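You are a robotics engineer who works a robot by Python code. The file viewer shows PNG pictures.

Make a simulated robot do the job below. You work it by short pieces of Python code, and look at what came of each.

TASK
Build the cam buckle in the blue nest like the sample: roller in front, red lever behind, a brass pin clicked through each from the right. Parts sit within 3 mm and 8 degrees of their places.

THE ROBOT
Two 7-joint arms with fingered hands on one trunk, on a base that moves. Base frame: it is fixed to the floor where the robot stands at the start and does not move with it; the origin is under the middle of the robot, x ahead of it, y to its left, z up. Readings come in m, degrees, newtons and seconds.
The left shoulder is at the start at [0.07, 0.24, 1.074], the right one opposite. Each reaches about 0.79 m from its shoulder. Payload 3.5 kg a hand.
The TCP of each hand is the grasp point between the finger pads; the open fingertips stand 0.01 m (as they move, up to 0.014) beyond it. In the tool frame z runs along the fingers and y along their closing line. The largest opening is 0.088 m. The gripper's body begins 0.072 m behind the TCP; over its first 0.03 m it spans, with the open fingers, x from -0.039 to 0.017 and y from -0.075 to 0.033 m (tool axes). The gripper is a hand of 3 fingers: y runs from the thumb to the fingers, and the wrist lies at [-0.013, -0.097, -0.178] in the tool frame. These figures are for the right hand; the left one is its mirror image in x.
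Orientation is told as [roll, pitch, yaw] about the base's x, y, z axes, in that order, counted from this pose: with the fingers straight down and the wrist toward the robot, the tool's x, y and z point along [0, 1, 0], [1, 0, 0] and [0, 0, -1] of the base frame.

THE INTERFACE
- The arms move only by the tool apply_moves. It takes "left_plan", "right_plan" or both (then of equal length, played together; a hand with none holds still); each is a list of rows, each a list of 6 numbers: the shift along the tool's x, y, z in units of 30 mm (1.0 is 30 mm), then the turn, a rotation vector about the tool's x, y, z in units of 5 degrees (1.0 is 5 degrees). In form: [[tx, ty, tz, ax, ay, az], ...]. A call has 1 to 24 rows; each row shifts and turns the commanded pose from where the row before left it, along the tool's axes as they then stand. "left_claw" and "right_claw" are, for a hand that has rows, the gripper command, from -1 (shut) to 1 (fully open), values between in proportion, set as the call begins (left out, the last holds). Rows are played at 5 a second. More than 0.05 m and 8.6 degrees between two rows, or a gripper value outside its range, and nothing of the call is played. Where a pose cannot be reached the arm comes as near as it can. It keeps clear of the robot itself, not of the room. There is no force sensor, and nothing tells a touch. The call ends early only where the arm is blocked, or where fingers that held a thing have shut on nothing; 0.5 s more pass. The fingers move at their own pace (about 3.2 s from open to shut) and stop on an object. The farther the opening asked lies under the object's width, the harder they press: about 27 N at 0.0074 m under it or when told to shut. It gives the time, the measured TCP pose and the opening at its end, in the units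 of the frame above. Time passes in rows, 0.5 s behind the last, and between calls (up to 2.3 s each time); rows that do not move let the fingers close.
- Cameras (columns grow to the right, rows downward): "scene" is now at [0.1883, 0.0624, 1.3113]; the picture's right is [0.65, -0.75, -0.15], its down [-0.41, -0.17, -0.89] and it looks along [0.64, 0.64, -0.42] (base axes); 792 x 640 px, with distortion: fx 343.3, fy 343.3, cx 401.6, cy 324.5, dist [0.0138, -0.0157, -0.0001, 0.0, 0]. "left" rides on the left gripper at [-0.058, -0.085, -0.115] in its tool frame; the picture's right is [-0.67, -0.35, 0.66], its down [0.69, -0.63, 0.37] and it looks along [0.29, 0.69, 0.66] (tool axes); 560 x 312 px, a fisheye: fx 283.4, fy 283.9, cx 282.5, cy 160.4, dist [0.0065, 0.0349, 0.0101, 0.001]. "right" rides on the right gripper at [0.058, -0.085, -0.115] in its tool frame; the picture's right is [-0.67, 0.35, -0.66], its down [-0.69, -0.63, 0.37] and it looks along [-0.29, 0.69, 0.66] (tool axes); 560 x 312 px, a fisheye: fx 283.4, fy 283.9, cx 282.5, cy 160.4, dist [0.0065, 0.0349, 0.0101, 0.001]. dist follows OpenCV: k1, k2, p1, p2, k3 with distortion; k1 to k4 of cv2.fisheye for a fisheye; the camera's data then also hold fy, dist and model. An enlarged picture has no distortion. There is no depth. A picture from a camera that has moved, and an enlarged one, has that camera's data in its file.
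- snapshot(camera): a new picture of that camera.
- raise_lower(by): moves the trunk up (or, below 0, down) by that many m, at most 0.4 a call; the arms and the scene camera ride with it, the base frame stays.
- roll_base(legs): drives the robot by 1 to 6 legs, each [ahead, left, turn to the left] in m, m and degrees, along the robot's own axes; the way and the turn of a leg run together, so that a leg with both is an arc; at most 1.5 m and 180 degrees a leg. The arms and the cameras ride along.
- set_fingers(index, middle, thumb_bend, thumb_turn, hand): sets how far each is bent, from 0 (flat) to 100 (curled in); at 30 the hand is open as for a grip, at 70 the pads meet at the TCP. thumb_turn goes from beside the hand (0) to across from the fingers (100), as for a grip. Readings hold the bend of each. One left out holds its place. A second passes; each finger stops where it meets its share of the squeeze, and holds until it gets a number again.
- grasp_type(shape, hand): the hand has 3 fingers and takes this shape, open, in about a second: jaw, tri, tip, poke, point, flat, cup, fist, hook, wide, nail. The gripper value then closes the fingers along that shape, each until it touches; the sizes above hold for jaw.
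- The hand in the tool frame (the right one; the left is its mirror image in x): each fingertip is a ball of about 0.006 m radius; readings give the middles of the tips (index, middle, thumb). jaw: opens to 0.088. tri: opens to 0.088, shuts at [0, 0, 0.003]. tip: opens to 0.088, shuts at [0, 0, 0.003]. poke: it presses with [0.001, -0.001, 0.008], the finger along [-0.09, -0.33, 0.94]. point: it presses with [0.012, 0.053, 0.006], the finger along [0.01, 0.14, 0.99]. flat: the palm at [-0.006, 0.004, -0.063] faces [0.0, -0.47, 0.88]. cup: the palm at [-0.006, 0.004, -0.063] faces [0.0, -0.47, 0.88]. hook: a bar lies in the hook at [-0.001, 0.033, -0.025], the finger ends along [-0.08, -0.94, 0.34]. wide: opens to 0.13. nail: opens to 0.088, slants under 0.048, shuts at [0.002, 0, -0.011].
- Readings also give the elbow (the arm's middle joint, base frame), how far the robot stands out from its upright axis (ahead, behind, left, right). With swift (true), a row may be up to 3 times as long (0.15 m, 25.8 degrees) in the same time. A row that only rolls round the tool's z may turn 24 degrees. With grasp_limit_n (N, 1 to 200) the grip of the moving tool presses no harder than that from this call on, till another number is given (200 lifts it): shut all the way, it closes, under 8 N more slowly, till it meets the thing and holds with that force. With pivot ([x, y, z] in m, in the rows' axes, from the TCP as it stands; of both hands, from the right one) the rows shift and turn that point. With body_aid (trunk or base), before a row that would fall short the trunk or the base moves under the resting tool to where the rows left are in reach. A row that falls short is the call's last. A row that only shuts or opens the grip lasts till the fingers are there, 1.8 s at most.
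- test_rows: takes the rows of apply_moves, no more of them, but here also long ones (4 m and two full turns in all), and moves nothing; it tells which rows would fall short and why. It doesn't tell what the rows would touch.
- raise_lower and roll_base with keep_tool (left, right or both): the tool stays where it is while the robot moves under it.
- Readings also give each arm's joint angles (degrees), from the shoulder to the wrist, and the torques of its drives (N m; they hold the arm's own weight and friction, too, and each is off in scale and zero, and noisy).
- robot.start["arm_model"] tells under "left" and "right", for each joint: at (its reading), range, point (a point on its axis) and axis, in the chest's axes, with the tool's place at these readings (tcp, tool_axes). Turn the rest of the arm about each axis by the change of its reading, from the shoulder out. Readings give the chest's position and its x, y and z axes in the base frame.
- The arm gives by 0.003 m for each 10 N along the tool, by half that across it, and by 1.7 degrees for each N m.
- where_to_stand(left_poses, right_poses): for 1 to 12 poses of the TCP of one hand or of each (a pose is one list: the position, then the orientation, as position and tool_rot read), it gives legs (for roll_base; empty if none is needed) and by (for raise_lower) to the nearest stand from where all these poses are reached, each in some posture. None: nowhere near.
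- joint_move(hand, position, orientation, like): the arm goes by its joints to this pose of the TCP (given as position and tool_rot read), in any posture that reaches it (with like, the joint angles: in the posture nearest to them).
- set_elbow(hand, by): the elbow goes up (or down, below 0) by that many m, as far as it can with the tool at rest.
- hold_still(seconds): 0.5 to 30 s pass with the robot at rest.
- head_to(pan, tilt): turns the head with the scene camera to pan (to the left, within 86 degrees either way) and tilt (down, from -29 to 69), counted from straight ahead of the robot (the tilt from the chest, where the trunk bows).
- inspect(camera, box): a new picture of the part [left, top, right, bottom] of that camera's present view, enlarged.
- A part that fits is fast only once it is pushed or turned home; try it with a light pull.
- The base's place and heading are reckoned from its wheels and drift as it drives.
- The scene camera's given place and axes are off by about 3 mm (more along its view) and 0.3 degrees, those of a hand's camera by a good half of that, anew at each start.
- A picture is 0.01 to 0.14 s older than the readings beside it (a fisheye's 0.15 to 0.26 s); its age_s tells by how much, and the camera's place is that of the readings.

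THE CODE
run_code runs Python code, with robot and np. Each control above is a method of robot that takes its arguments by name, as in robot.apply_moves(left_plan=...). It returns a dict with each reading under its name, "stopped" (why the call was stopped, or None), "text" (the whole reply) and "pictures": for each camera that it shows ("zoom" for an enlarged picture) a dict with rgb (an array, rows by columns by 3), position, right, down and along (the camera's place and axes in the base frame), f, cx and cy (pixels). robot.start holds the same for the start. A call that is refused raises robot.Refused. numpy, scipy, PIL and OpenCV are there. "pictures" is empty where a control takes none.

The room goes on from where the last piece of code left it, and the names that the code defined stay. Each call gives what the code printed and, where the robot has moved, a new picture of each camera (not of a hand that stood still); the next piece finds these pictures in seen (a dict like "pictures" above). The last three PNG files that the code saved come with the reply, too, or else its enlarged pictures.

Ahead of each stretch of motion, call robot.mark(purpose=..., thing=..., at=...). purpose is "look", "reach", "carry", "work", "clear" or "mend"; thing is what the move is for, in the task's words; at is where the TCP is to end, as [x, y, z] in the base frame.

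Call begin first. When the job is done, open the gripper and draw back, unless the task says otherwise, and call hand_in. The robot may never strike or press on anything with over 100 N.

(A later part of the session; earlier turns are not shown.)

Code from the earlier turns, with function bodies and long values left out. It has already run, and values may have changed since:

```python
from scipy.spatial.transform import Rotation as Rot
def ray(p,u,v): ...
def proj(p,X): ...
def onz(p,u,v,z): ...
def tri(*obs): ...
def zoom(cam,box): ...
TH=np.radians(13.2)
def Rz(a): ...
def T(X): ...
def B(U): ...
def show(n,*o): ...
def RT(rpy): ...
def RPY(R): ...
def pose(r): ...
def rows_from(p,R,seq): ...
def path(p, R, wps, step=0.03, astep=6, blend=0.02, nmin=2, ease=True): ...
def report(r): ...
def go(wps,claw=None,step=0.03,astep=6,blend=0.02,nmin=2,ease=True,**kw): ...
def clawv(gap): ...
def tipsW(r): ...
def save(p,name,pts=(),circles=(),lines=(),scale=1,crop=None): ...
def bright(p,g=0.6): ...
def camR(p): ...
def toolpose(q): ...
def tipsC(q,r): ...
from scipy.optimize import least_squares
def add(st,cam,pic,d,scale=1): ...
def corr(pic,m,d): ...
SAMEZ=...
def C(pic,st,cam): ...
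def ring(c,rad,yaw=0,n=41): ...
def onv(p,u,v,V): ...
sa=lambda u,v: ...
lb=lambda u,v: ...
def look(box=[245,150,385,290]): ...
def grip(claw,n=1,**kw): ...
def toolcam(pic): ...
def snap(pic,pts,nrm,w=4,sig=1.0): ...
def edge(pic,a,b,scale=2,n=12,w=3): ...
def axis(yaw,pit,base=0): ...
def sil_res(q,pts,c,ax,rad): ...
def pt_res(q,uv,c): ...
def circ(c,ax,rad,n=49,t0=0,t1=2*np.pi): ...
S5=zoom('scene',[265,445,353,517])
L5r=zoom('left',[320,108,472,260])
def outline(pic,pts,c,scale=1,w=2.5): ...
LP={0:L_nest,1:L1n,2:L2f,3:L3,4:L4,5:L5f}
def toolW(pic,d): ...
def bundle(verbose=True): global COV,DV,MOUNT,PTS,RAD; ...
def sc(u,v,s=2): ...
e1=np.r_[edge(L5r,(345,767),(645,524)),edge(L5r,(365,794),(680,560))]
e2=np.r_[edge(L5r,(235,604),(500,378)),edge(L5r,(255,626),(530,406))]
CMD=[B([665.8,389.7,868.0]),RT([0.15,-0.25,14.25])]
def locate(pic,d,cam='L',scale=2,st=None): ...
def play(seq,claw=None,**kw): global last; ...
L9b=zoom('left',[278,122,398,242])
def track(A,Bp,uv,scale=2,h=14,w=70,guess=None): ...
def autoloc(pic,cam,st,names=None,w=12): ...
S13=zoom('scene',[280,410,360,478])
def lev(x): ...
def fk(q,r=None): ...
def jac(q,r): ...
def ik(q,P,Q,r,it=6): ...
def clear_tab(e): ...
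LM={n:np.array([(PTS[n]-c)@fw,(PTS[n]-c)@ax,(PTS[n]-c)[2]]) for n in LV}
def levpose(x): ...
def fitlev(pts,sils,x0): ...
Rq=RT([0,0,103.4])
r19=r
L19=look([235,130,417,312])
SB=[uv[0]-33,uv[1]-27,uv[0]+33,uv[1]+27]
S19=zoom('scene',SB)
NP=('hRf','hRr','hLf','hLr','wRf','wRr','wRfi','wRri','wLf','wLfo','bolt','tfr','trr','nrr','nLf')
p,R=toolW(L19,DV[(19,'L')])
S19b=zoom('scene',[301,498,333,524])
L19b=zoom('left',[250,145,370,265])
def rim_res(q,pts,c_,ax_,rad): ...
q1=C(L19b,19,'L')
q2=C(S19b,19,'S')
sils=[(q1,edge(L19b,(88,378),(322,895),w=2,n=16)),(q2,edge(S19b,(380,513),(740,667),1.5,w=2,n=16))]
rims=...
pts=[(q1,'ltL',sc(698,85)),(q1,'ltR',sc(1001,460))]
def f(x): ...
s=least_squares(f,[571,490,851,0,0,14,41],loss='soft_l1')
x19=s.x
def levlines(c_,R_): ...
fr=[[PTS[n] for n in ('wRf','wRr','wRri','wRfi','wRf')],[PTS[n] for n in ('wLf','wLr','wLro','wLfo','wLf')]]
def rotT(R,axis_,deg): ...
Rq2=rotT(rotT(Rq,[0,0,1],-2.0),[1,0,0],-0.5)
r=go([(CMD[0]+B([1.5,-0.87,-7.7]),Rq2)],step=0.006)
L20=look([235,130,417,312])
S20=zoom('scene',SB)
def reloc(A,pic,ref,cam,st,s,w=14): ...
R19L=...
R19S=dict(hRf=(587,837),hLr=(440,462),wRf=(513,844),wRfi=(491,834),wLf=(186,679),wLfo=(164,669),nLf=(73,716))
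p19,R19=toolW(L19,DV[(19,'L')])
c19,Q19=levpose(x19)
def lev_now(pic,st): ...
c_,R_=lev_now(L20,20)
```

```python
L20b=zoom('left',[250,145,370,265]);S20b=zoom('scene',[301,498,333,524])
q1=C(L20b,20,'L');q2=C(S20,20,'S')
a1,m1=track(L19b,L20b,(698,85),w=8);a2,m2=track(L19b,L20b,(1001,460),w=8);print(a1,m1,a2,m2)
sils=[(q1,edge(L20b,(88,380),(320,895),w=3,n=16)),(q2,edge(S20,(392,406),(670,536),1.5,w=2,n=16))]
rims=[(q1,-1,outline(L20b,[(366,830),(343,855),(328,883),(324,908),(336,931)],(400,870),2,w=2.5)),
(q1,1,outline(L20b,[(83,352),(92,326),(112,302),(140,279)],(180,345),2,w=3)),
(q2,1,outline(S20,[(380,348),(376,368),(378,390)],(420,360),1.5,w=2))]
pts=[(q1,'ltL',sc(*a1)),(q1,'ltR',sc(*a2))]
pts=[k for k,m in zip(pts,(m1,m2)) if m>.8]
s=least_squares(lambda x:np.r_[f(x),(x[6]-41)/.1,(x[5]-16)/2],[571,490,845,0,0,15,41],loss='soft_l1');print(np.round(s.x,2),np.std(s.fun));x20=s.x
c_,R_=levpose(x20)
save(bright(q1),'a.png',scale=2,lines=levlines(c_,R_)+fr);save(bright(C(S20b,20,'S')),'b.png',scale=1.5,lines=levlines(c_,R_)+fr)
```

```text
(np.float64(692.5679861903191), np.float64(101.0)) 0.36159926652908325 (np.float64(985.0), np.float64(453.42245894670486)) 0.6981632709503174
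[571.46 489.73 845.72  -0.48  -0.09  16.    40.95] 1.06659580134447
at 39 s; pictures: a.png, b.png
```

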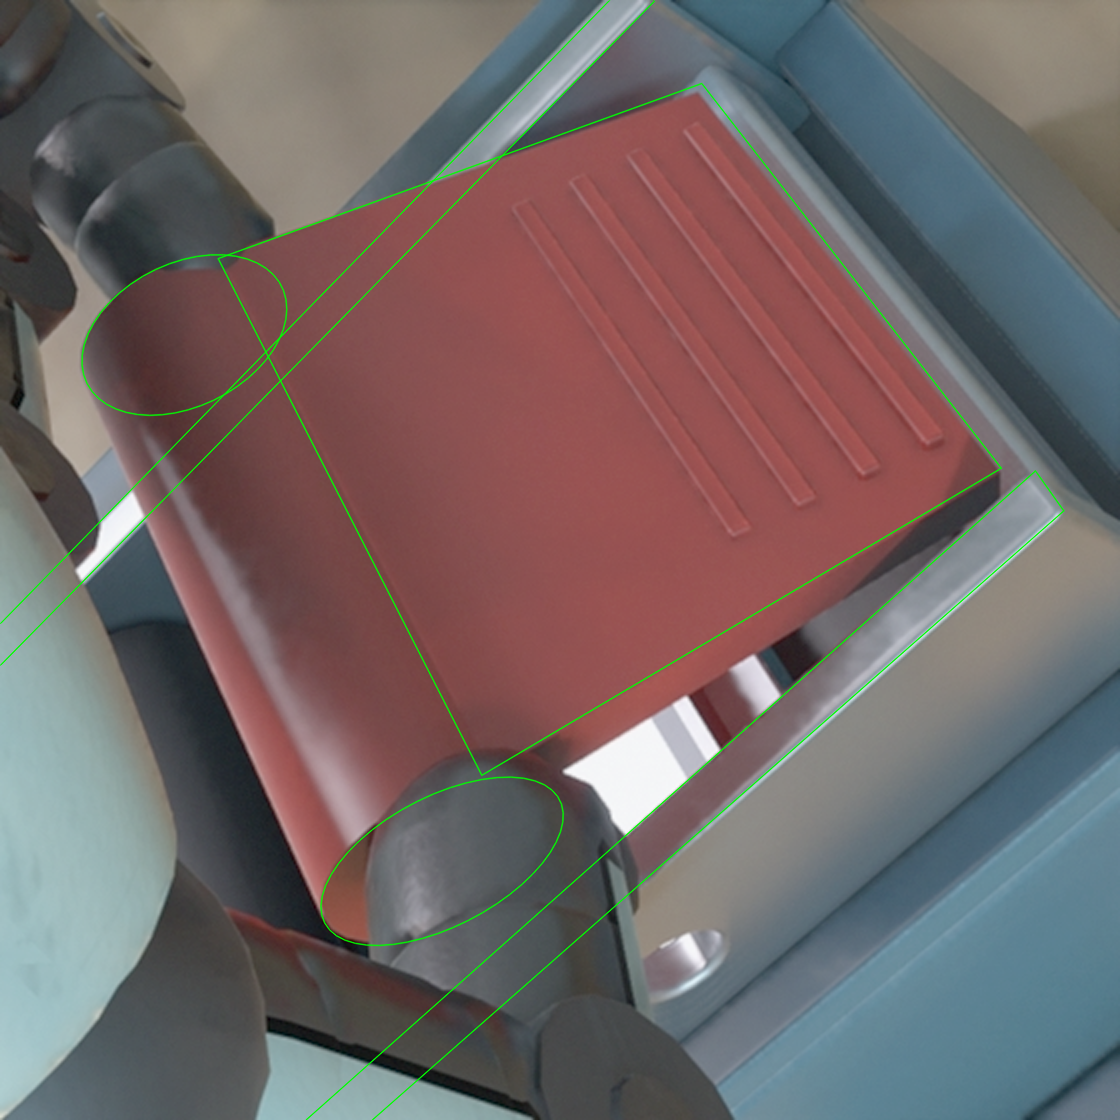

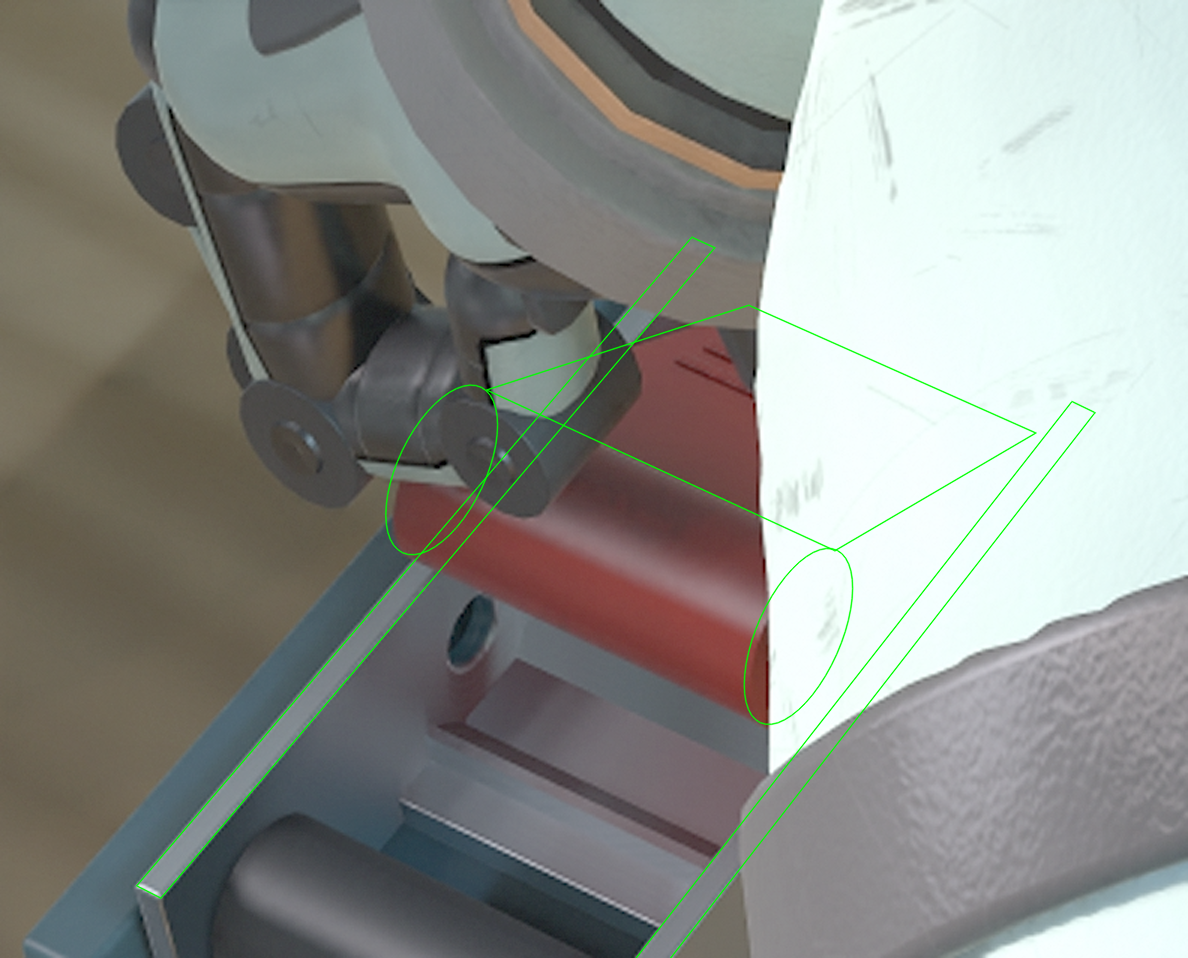

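```python
r=go([(CMD[0]+B([0.8,0.45,-5.4]),Rq2)],step=0.003); r21=r
L21=look([235,130,417,312]);S21=zoom('scene',SB)
reloc(L19,L21,R19L,'L',21,2);reloc(S19,S21,R19S,'S',21,1.5)
p19,R19=toolW(L20,DV[(20,'L')]);c19,Q19=levpose(x20)
c_,R_=lev_now(L21,21)
L21b=zoom('left',[250,135,370,255]);S21b=zoom('scene',[301,498,333,524])
save(bright(C(L21b,21,'L')),'a.png',scale=2);save(bright(C(S21b,21,'S')),'b.png',scale=1.5);save(bright(C(S21b,21,'S')),'c.png',scale=1.5,lines=levlines(c_,R_)+fr)
```

```text
t 39.8 stopped None | meas [576.9 491.1 829. ] [0.1, 0.4, 101.2] | cmd [577.8 490.9 827.9] [ -0.    0.5 101.4]
 gap 0.0369 bend [63.0, 100.0, 41.0, 100.0] tips [[-0.0017, 0.0237, -0.0108], [0.0082, -0.0022, -0.0483], [-0.0009, -0.025, -0.0107]]
 q [35.9, -1.2, 56.3, 106.6, -13.2, -113.0, 75.6] tau [8.21, 3.66, -2.62, 3.14, 0.28, 0.26, -0.08] elbow [355. 229. 888.] chest [0.0947, 0.0691, 1.1524]
cam-derived TCP [576.2 490.9 830.7] [  0.06   0.33 101.21]
L ['bolt', 'wRr', 'tfr', 'trr', 'wLr', 'wLro', 'nbrr']
view corr [-0.95 -0.13  0.58  0.   -0.12  0.29] res [ 0.3 -1.  -1.6 -0.6  2.9  0.7  0.5 -0.4 -1.4  0.2 -0.4  0.9  0.4  0.5]
TCP [575.1 490.7 831.1] [ -0.05   0.35 101.5 ]
S ['hRf', 'hLr', 'wRf', 'wRfi', 'wLf', 'wLfo', 'nLf']
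view corr [-0.33 -0.03 -0.    0.03  0.   -0.04] res [-0.2  0.2  0.8 -2.3 -0.7  0.4  0.   0.3 -1.2  0.7  0.1  0.6  1.3 -0.6]
lever (if rigid) [572.62 490.19 840.44] [-0.69  0.03 15.87]
at 40 s; pictures: scene, left, a.png, b.png, c.png
```

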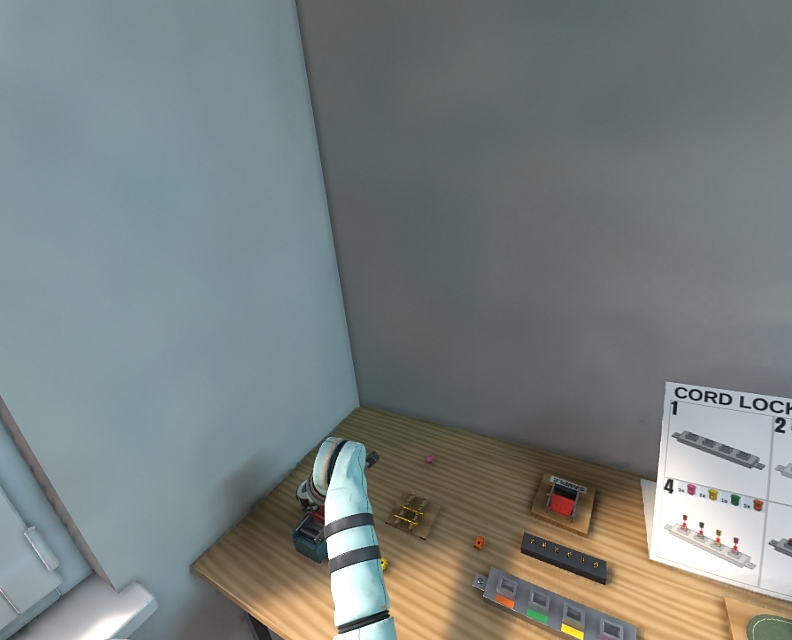

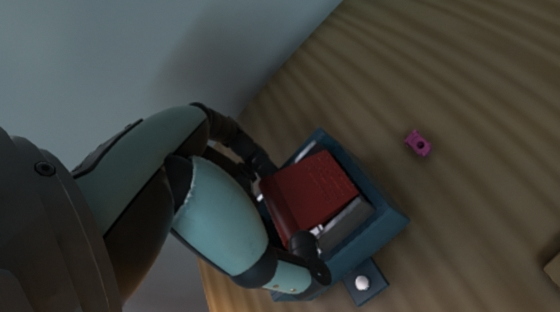

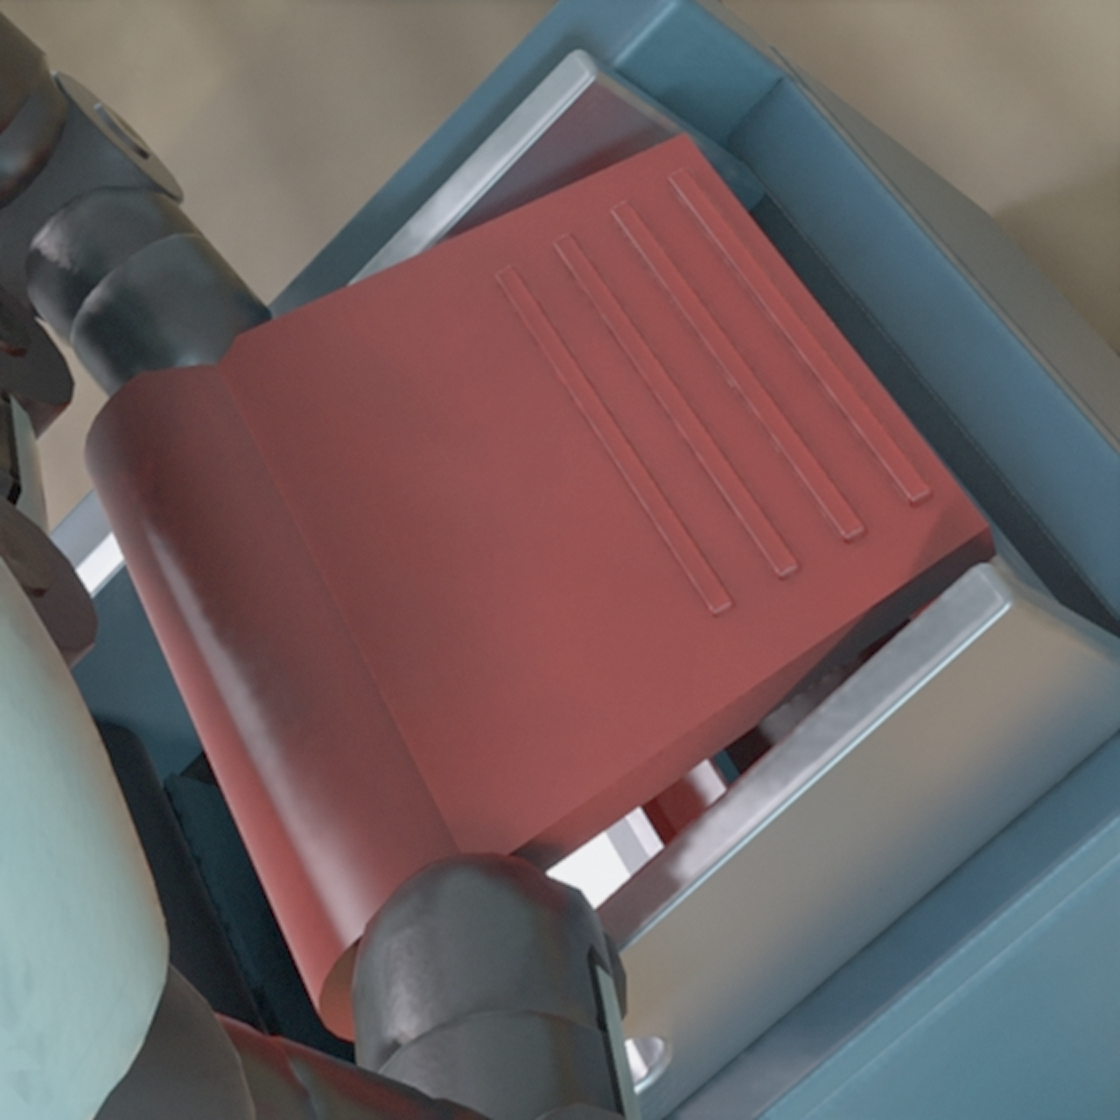

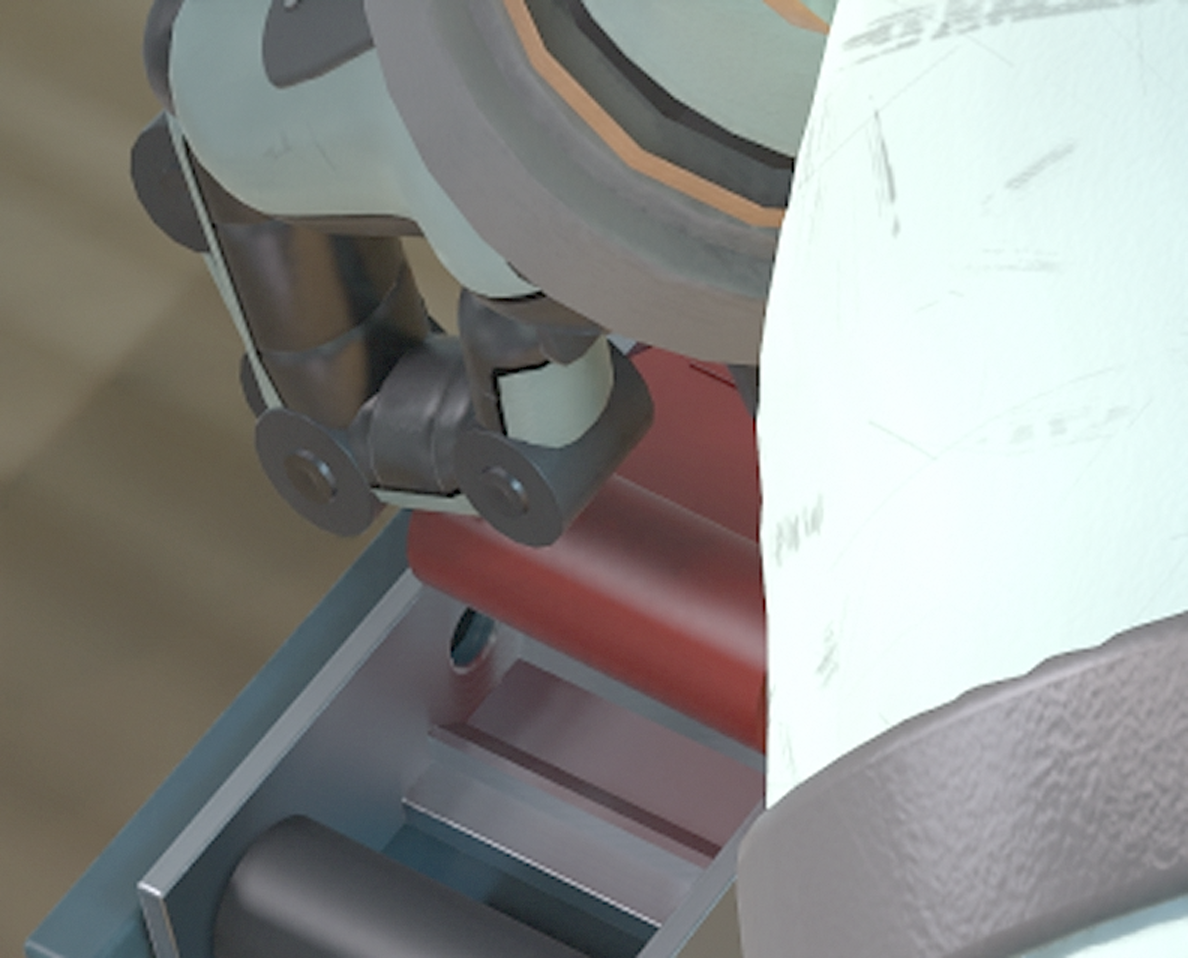

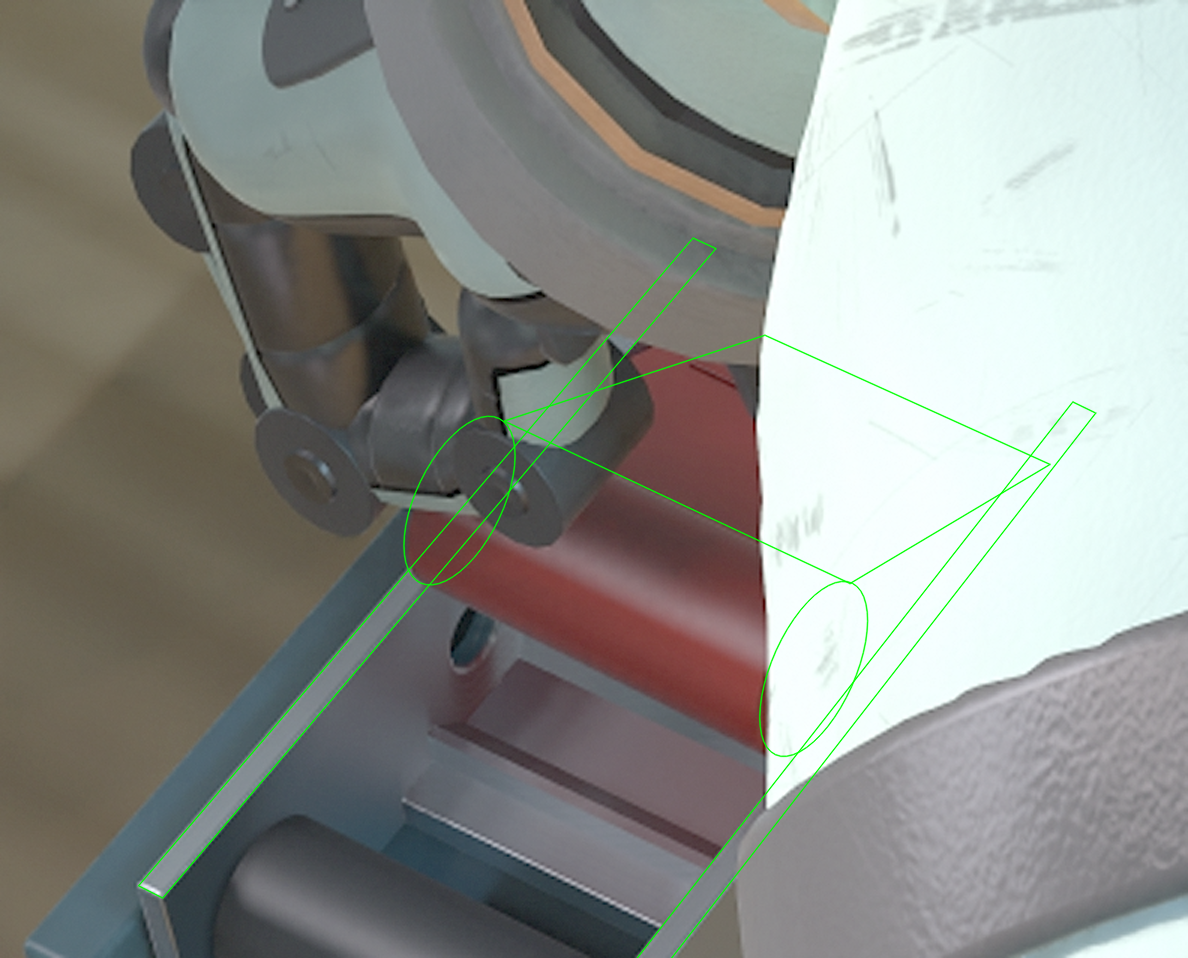

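```python
robot.mark(purpose='clear',thing='red lever',at=list(B([590,475,858])))
r=grip(clawv(0.046)); r22=r
L22=look([235,125,417,307]);S22=zoom('scene',SB)
save(bright(L22),'a.png',scale=2);save(bright(S22),'b.png',scale=1.5)
```

```text
t 41.1 stopped None | meas [576.6 491.1 827.8] [0.1, 0.5, 101.2] | cmd [577.8 490.9 827.9] [ -0.    0.5 101.4]
 gap 0.0464 bend [57.0, 98.0, 38.0, 100.0] tips [[0.0, 0.028, -0.0102], [0.0081, -0.0029, -0.046], [-0.0002, -0.0304, -0.011]]
 q [35.9, -1.2, 56.4, 106.5, -13.1, -112.9, 75.6] tau [8.47, 3.77, -2.48, 4.65, -0.07, 0.18, -0.07] elbow [355. 229. 888.] chest [0.0954, 0.0695, 1.1523]
cam-derived TCP [577.4 490.8 829.6] [  0.06   0.42 101.11]
at 41 s; pictures: scene, left, a.png, b.png
```

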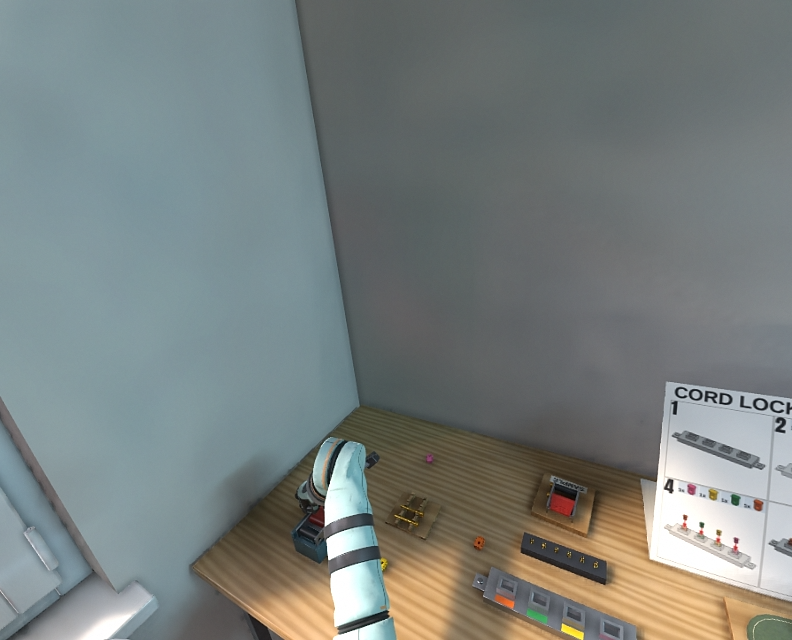

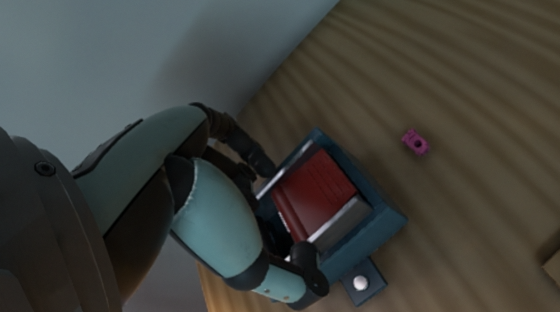

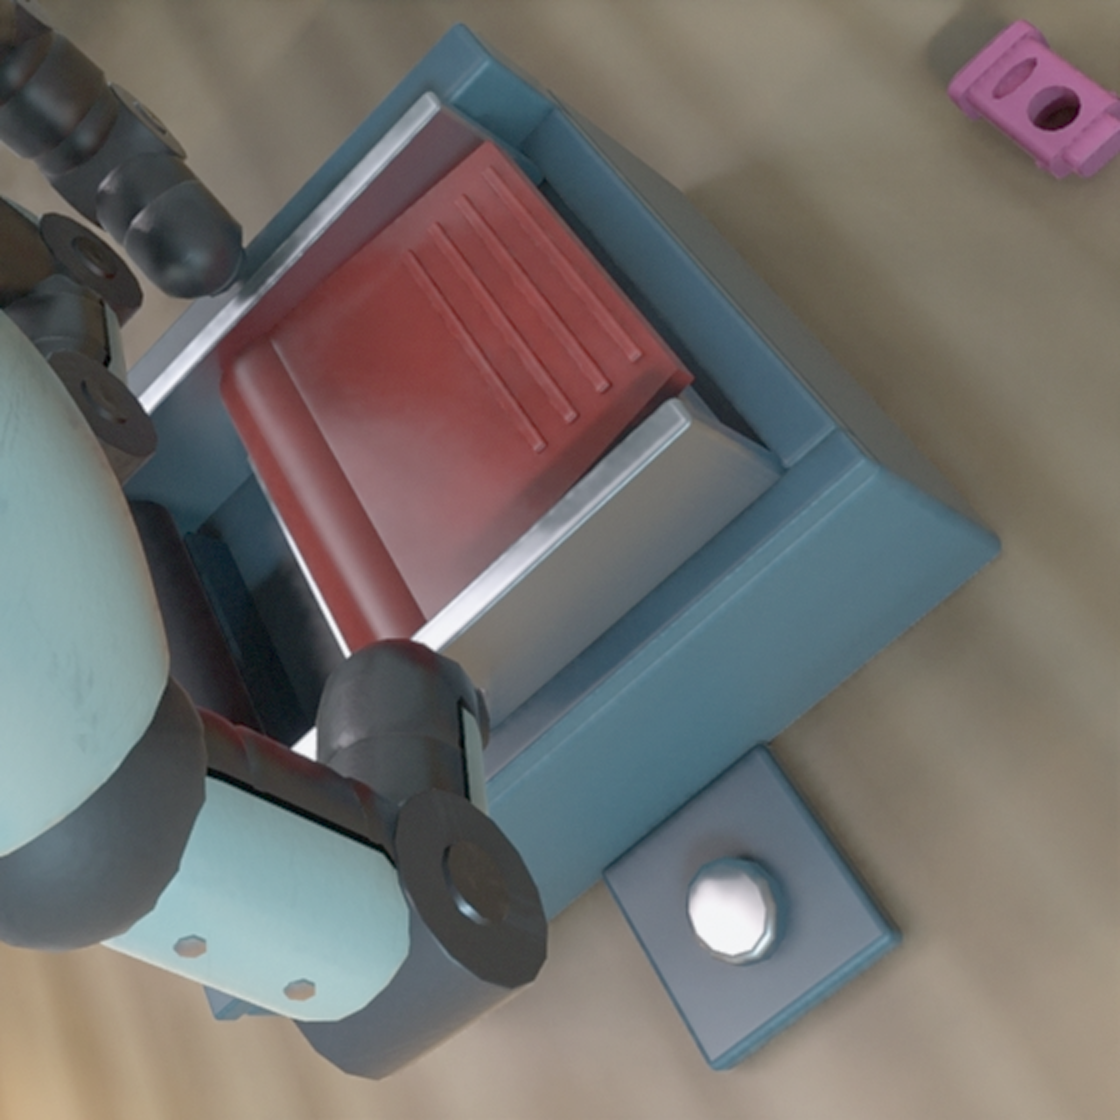

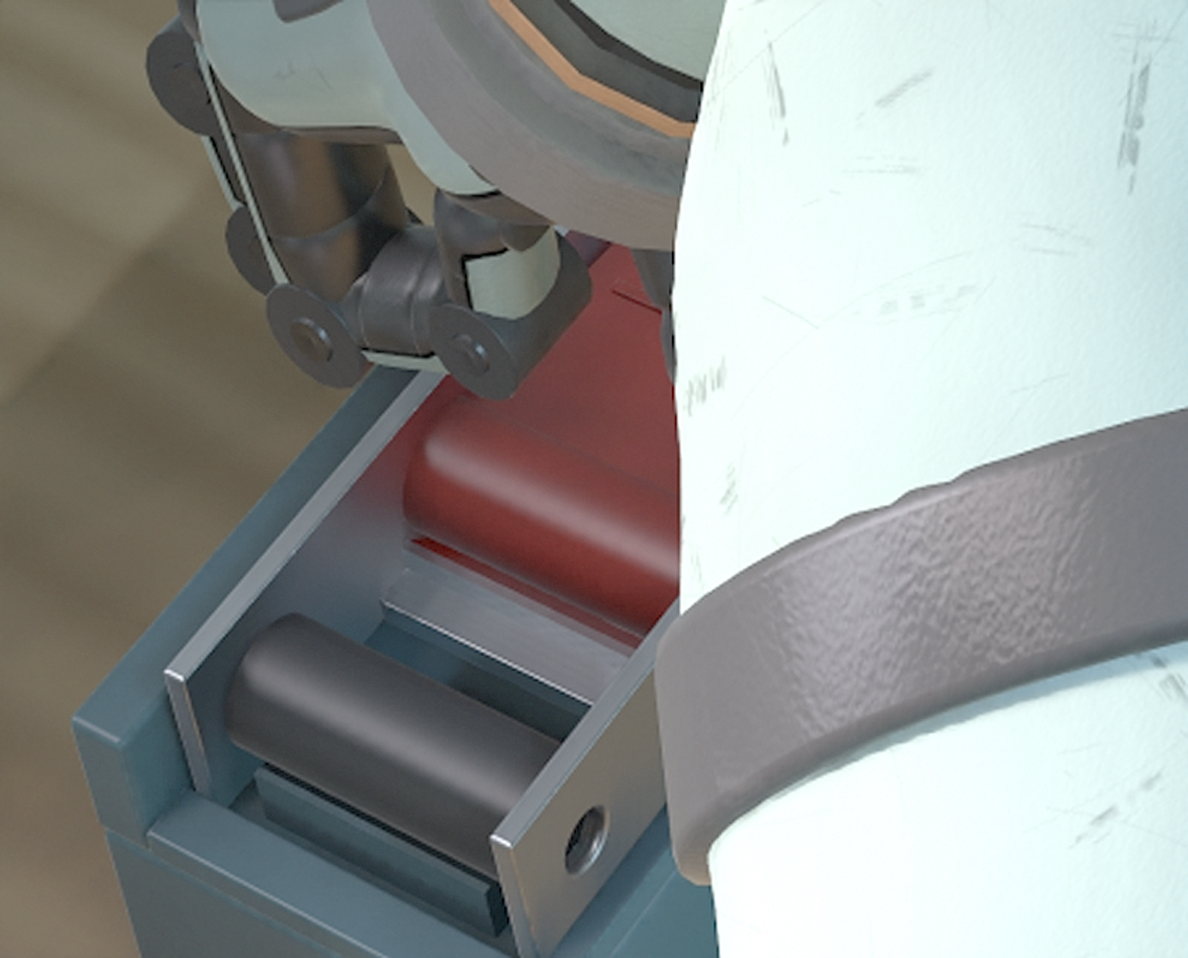

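```python
r=go([(CMD[0]+B([4,-4,28]),RT([0,0,99]))],step=0.018)
robot.mark(purpose='reach',thing='brass pin',at=list(B([661,327.3,802])))
r=robot.grasp_type(shape='tip',hand='left'); report(r)
Rn=RT([0,0,13.2])
r=go([(B([655,335,852]),RT([0,0,16])),(B([661,327.3,820]),Rn)],claw=clawv(0.015),step=0.028,astep=7,blend=0.02,grasp_limit_n=200); r23=r
L23=look([262,160,402,300])
uv=proj(robot.snapshot(camera='scene')['pictures']['scene'],B([672,342,805]))[0]; print(uv)
SR=[uv[0]-30,uv[1]-25,uv[0]+30,uv[1]+25]
S23=zoom('scene',SR)
KP=('krr','kfr','kfl','a1','a2','a3','b1','b2','e1','e3','e4','p1','f3')
save(bright(C(L23,23,'L')),'a.png',scale=2,pts=[PTS[n] for n in KP]+list(tipsC(L23,r)));save(bright(C(S23,23,'S')),'b.png',scale=1.5,pts=[PTS[n] for n in KP]+list(tipsC(L23,r)))
S23n=zoom('scene',SB);save(bright(S23n),'c.png',scale=1.5)
```

```text
t 42.1 stopped None | meas [581.7 488.4 855.3] [0.3, 0.0, 99.0] | cmd [581.8 486.9 855.9] [ 0.  0. 99.]
 gap 0.046 bend [56.0, 93.0, 38.0, 100.0] tips [[0.0004, 0.0283, -0.0098], [0.0077, -0.0029, -0.04], [-0.0002, -0.0304, -0.011]]
 q [38.4, -0.6, 56.0, 109.0, -13.0, -116.1, 72.3] tau [8.8, 4.46, -2.63, 4.03, -0.05, 0.2, -0.02] elbow [372. 230. 896.] chest [0.0953, 0.0695, 1.1523]
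t 43.0 stopped None | meas [581.2 488.1 855.2] [0.4, 0.0, 98.9] | cmd [581.8 486.9 855.9] [ 0.  0. 99.]
 gap 0.0766 bend [32.0, 93.0, 35.0, 99.0] tips [[-0.0001, 0.0486, 0.002], [0.0077, -0.0029, -0.04], [-0.0017, -0.0486, 0.0008]]
 q [38.4, -0.7, 56.0, 109.1, -13.0, -116.1, 72.3] tau [9.24, 4.28, -2.63, 4.16, -0.05, 0.21, -0.01] elbow [368. 229. 898.] chest [0.0953, 0.0694, 1.1523]
t 46.7 stopped None | meas [659.9 327.3 819.8] [0.3, 0.2, 13.0] | cmd [661.  327.3 820. ] [ 0.   0.  13.2]
 gap 0.0141 bend [63.0, 93.0, 64.0, 100.0] tips [[-0.0005, 0.0131, 0.0034], [0.0066, -0.0032, -0.0393], [0.0001, -0.0144, 0.0025]]
 q [18.4, 14.8, 23.5, 108.0, 44.3, -103.4, 31.0] tau [8.16, 4.86, 0.94, 4.53, 0.2, 0.27, -0.07] elbow [304. 329. 871.] chest [0.0949, 0.0695, 1.1524]
cam-derived TCP [659.2 327.1 821.6] [ 0.33  0.02 13.13]
[412.5322 513.6432]
at 47 s; pictures: scene, left, a.png, b.png, c.png
```

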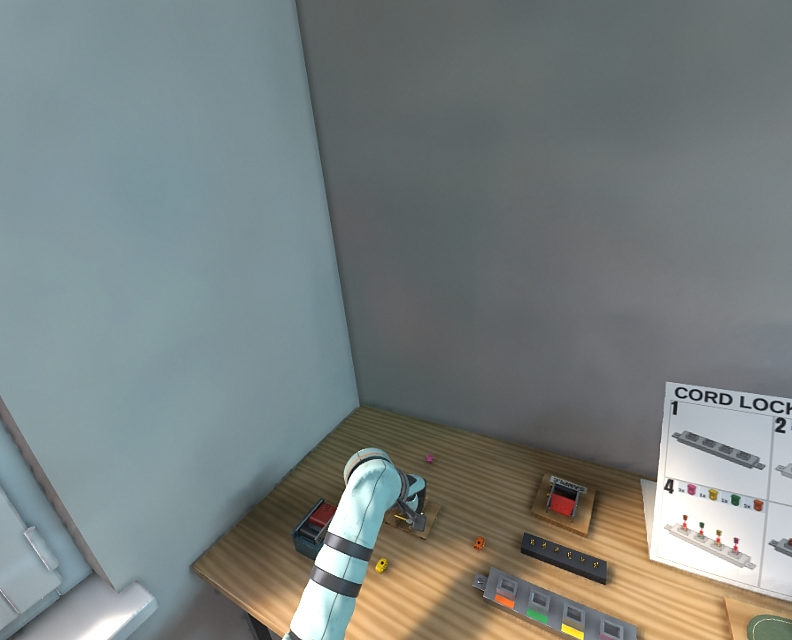

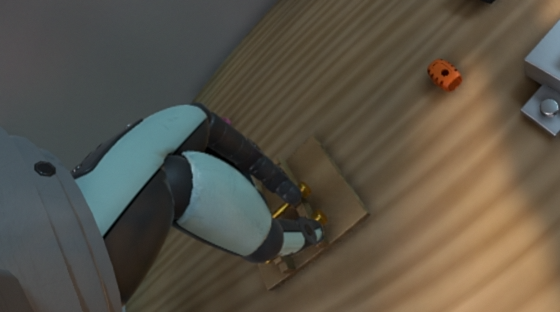

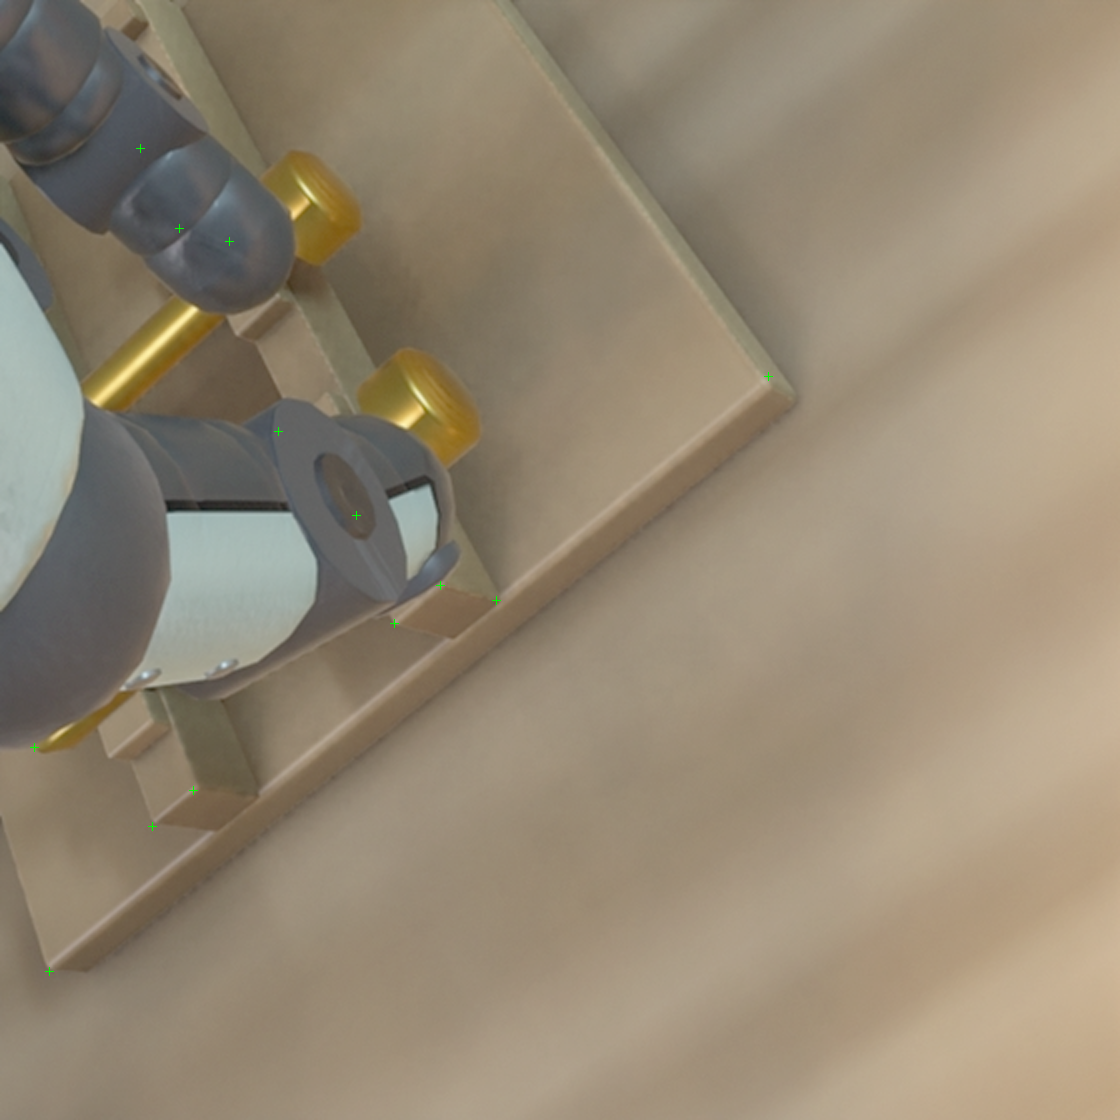

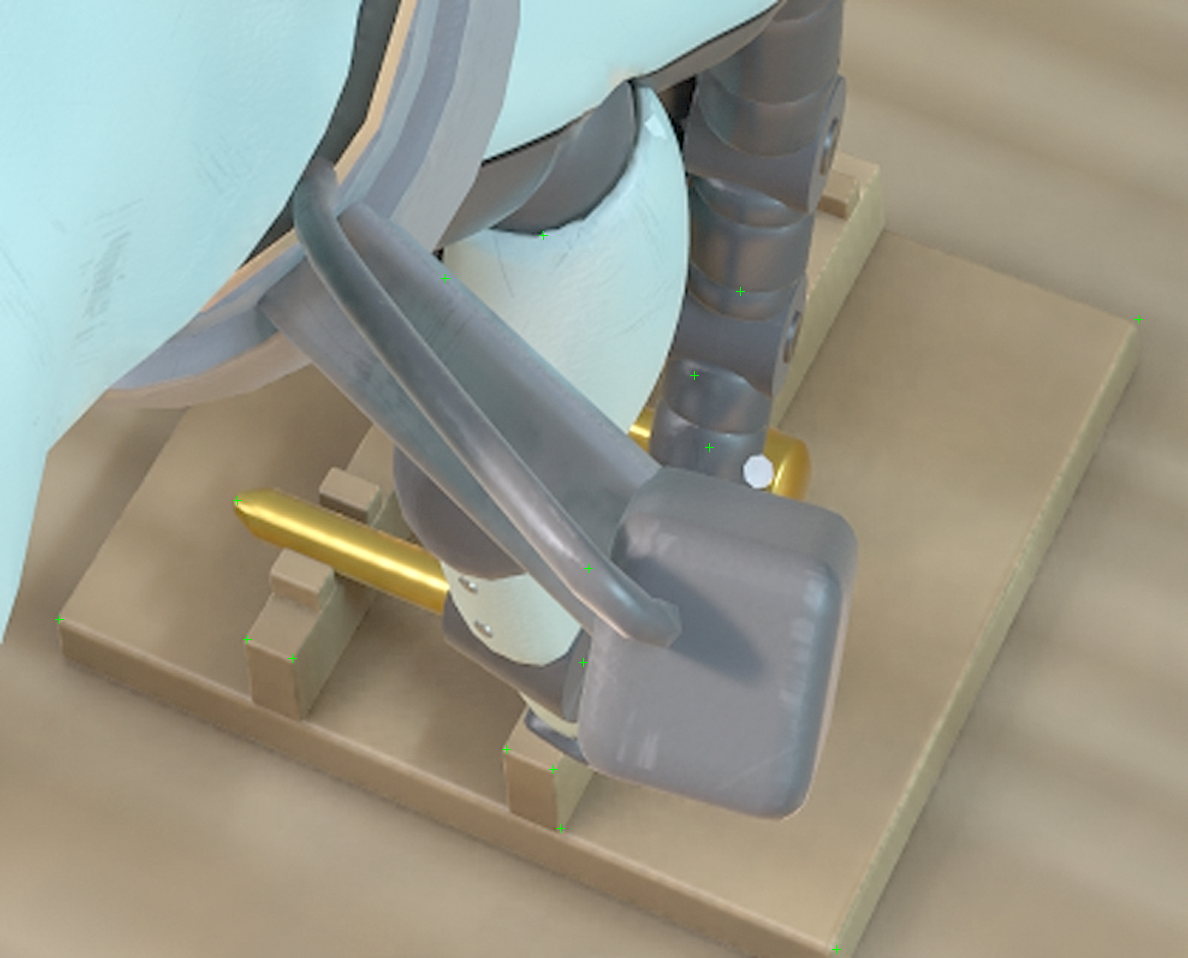

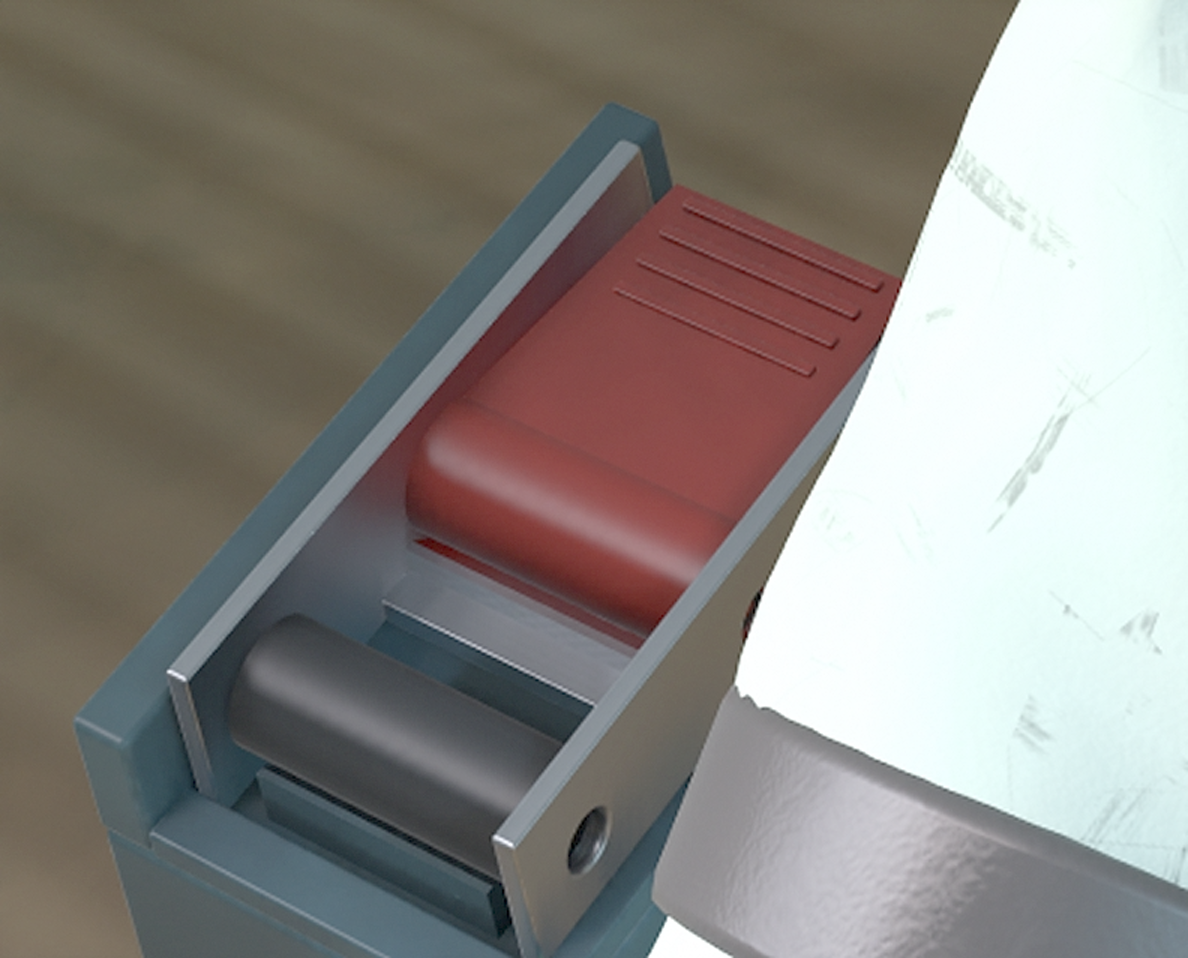

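```python
R23L=dict(kfr=(770,379),kfl=(50,967),a1=(397,620),a2=(443,584),a3=(499,600),b1=(155,824),b2=(196,788),b3=(258,796))
d=locate(L23,R23L,st=23)
p,R=toolW(L23,d); t23=np.array(r23['left_fingertips'])
print('tips',[np.round(T(p+R@t),1) for t in t23[[0,2]]])
ql=C(L5r,5,'L')
PIN=[]
for e_,u in ((e1,662),(e2,688)):
    s=least_squares(lambda x:np.r_[sil_res(ql,e_,B([x[0],353,x[1]]),axis(x[2],0,103.2),x[3]/1e3)/.1,(x[1]-T(PTS['a1'])[2]-x[3])/.2],[u,797.5,0,2.5],loss='soft_l1');print('pin',s.x); PIN.append(s.x)
def pinlines(h,ax_):  # h: centre of the head's underside
    return [circ(h+ax_*t/1e3,ax_,rad/1e3) for t,rad in ((0,5.4),(-4.3,5.4),(-5.3,4.3),(44,2.5),(48,.7),(20,2.5))]
ls=[]
for x in PIN: ax_=axis(x[2],0,103.2);ls+=pinlines(B([x[0],353,x[1]])+ax_*(329.8-353)/1e3,ax_)
save(bright(C(L23,23,'L')),'a.png',scale=3,lines=ls,crop=[0,150,1000,1250],circles=[(p+R@t23[0],RAD[0]/1e3),(p+R@t23[2],RAD[2]/1e3)])
save(bright(ql),'b.png',scale=3,lines=ls,crop=[250,400,1250,1300])
reloc(S19,S23n,R19S,'S',23,1.5)
c_,R_=levpose([571.25,490.15,825.8,-0.2,0,-12])
ay=axis(-.2,0,103.2)
save(bright(C(S23n,23,'S')),'c.png',scale=1.5,lines=levlines(c_,R_)+[circ(B([543.3,510.6,825.8]),ay,.0065),circ(B([543.2,470,825.8]),ay,.0065)])
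```

```text
view corr [-0.12 -0.07  0.58 -0.03 -0.02  0.08] res [ 0.1 -1.2  0.9  0.9  0.1  0.9 -0.2 -0.  -0.5 -0.4  0.  -0.1 -0.   0.3 -0.4 -0.3]
TCP [659.  327.2 822.2] [ 0.3   0.01 13.21]
tips [array([672.1, 326.7, 818.8]), array([644.6, 327.3, 819.7])]
pin [661.0171 798.9905   0.1031   2.4413]
pin [685.7748 798.9757  -0.0558   2.4274]
S ['hRf', 'wRf', 'wRfi', 'wLf', 'wLfo', 'nLf']
view corr [-0.1   0.28 -0.15  0.03  0.03 -0.04] res [-0.5  0.5 -0.6  0.   0.1 -0.1 -1.  -0.   0.6  0.1  1.6 -0.5]
at 47 s; pictures: a.png, b.png, c.png
```

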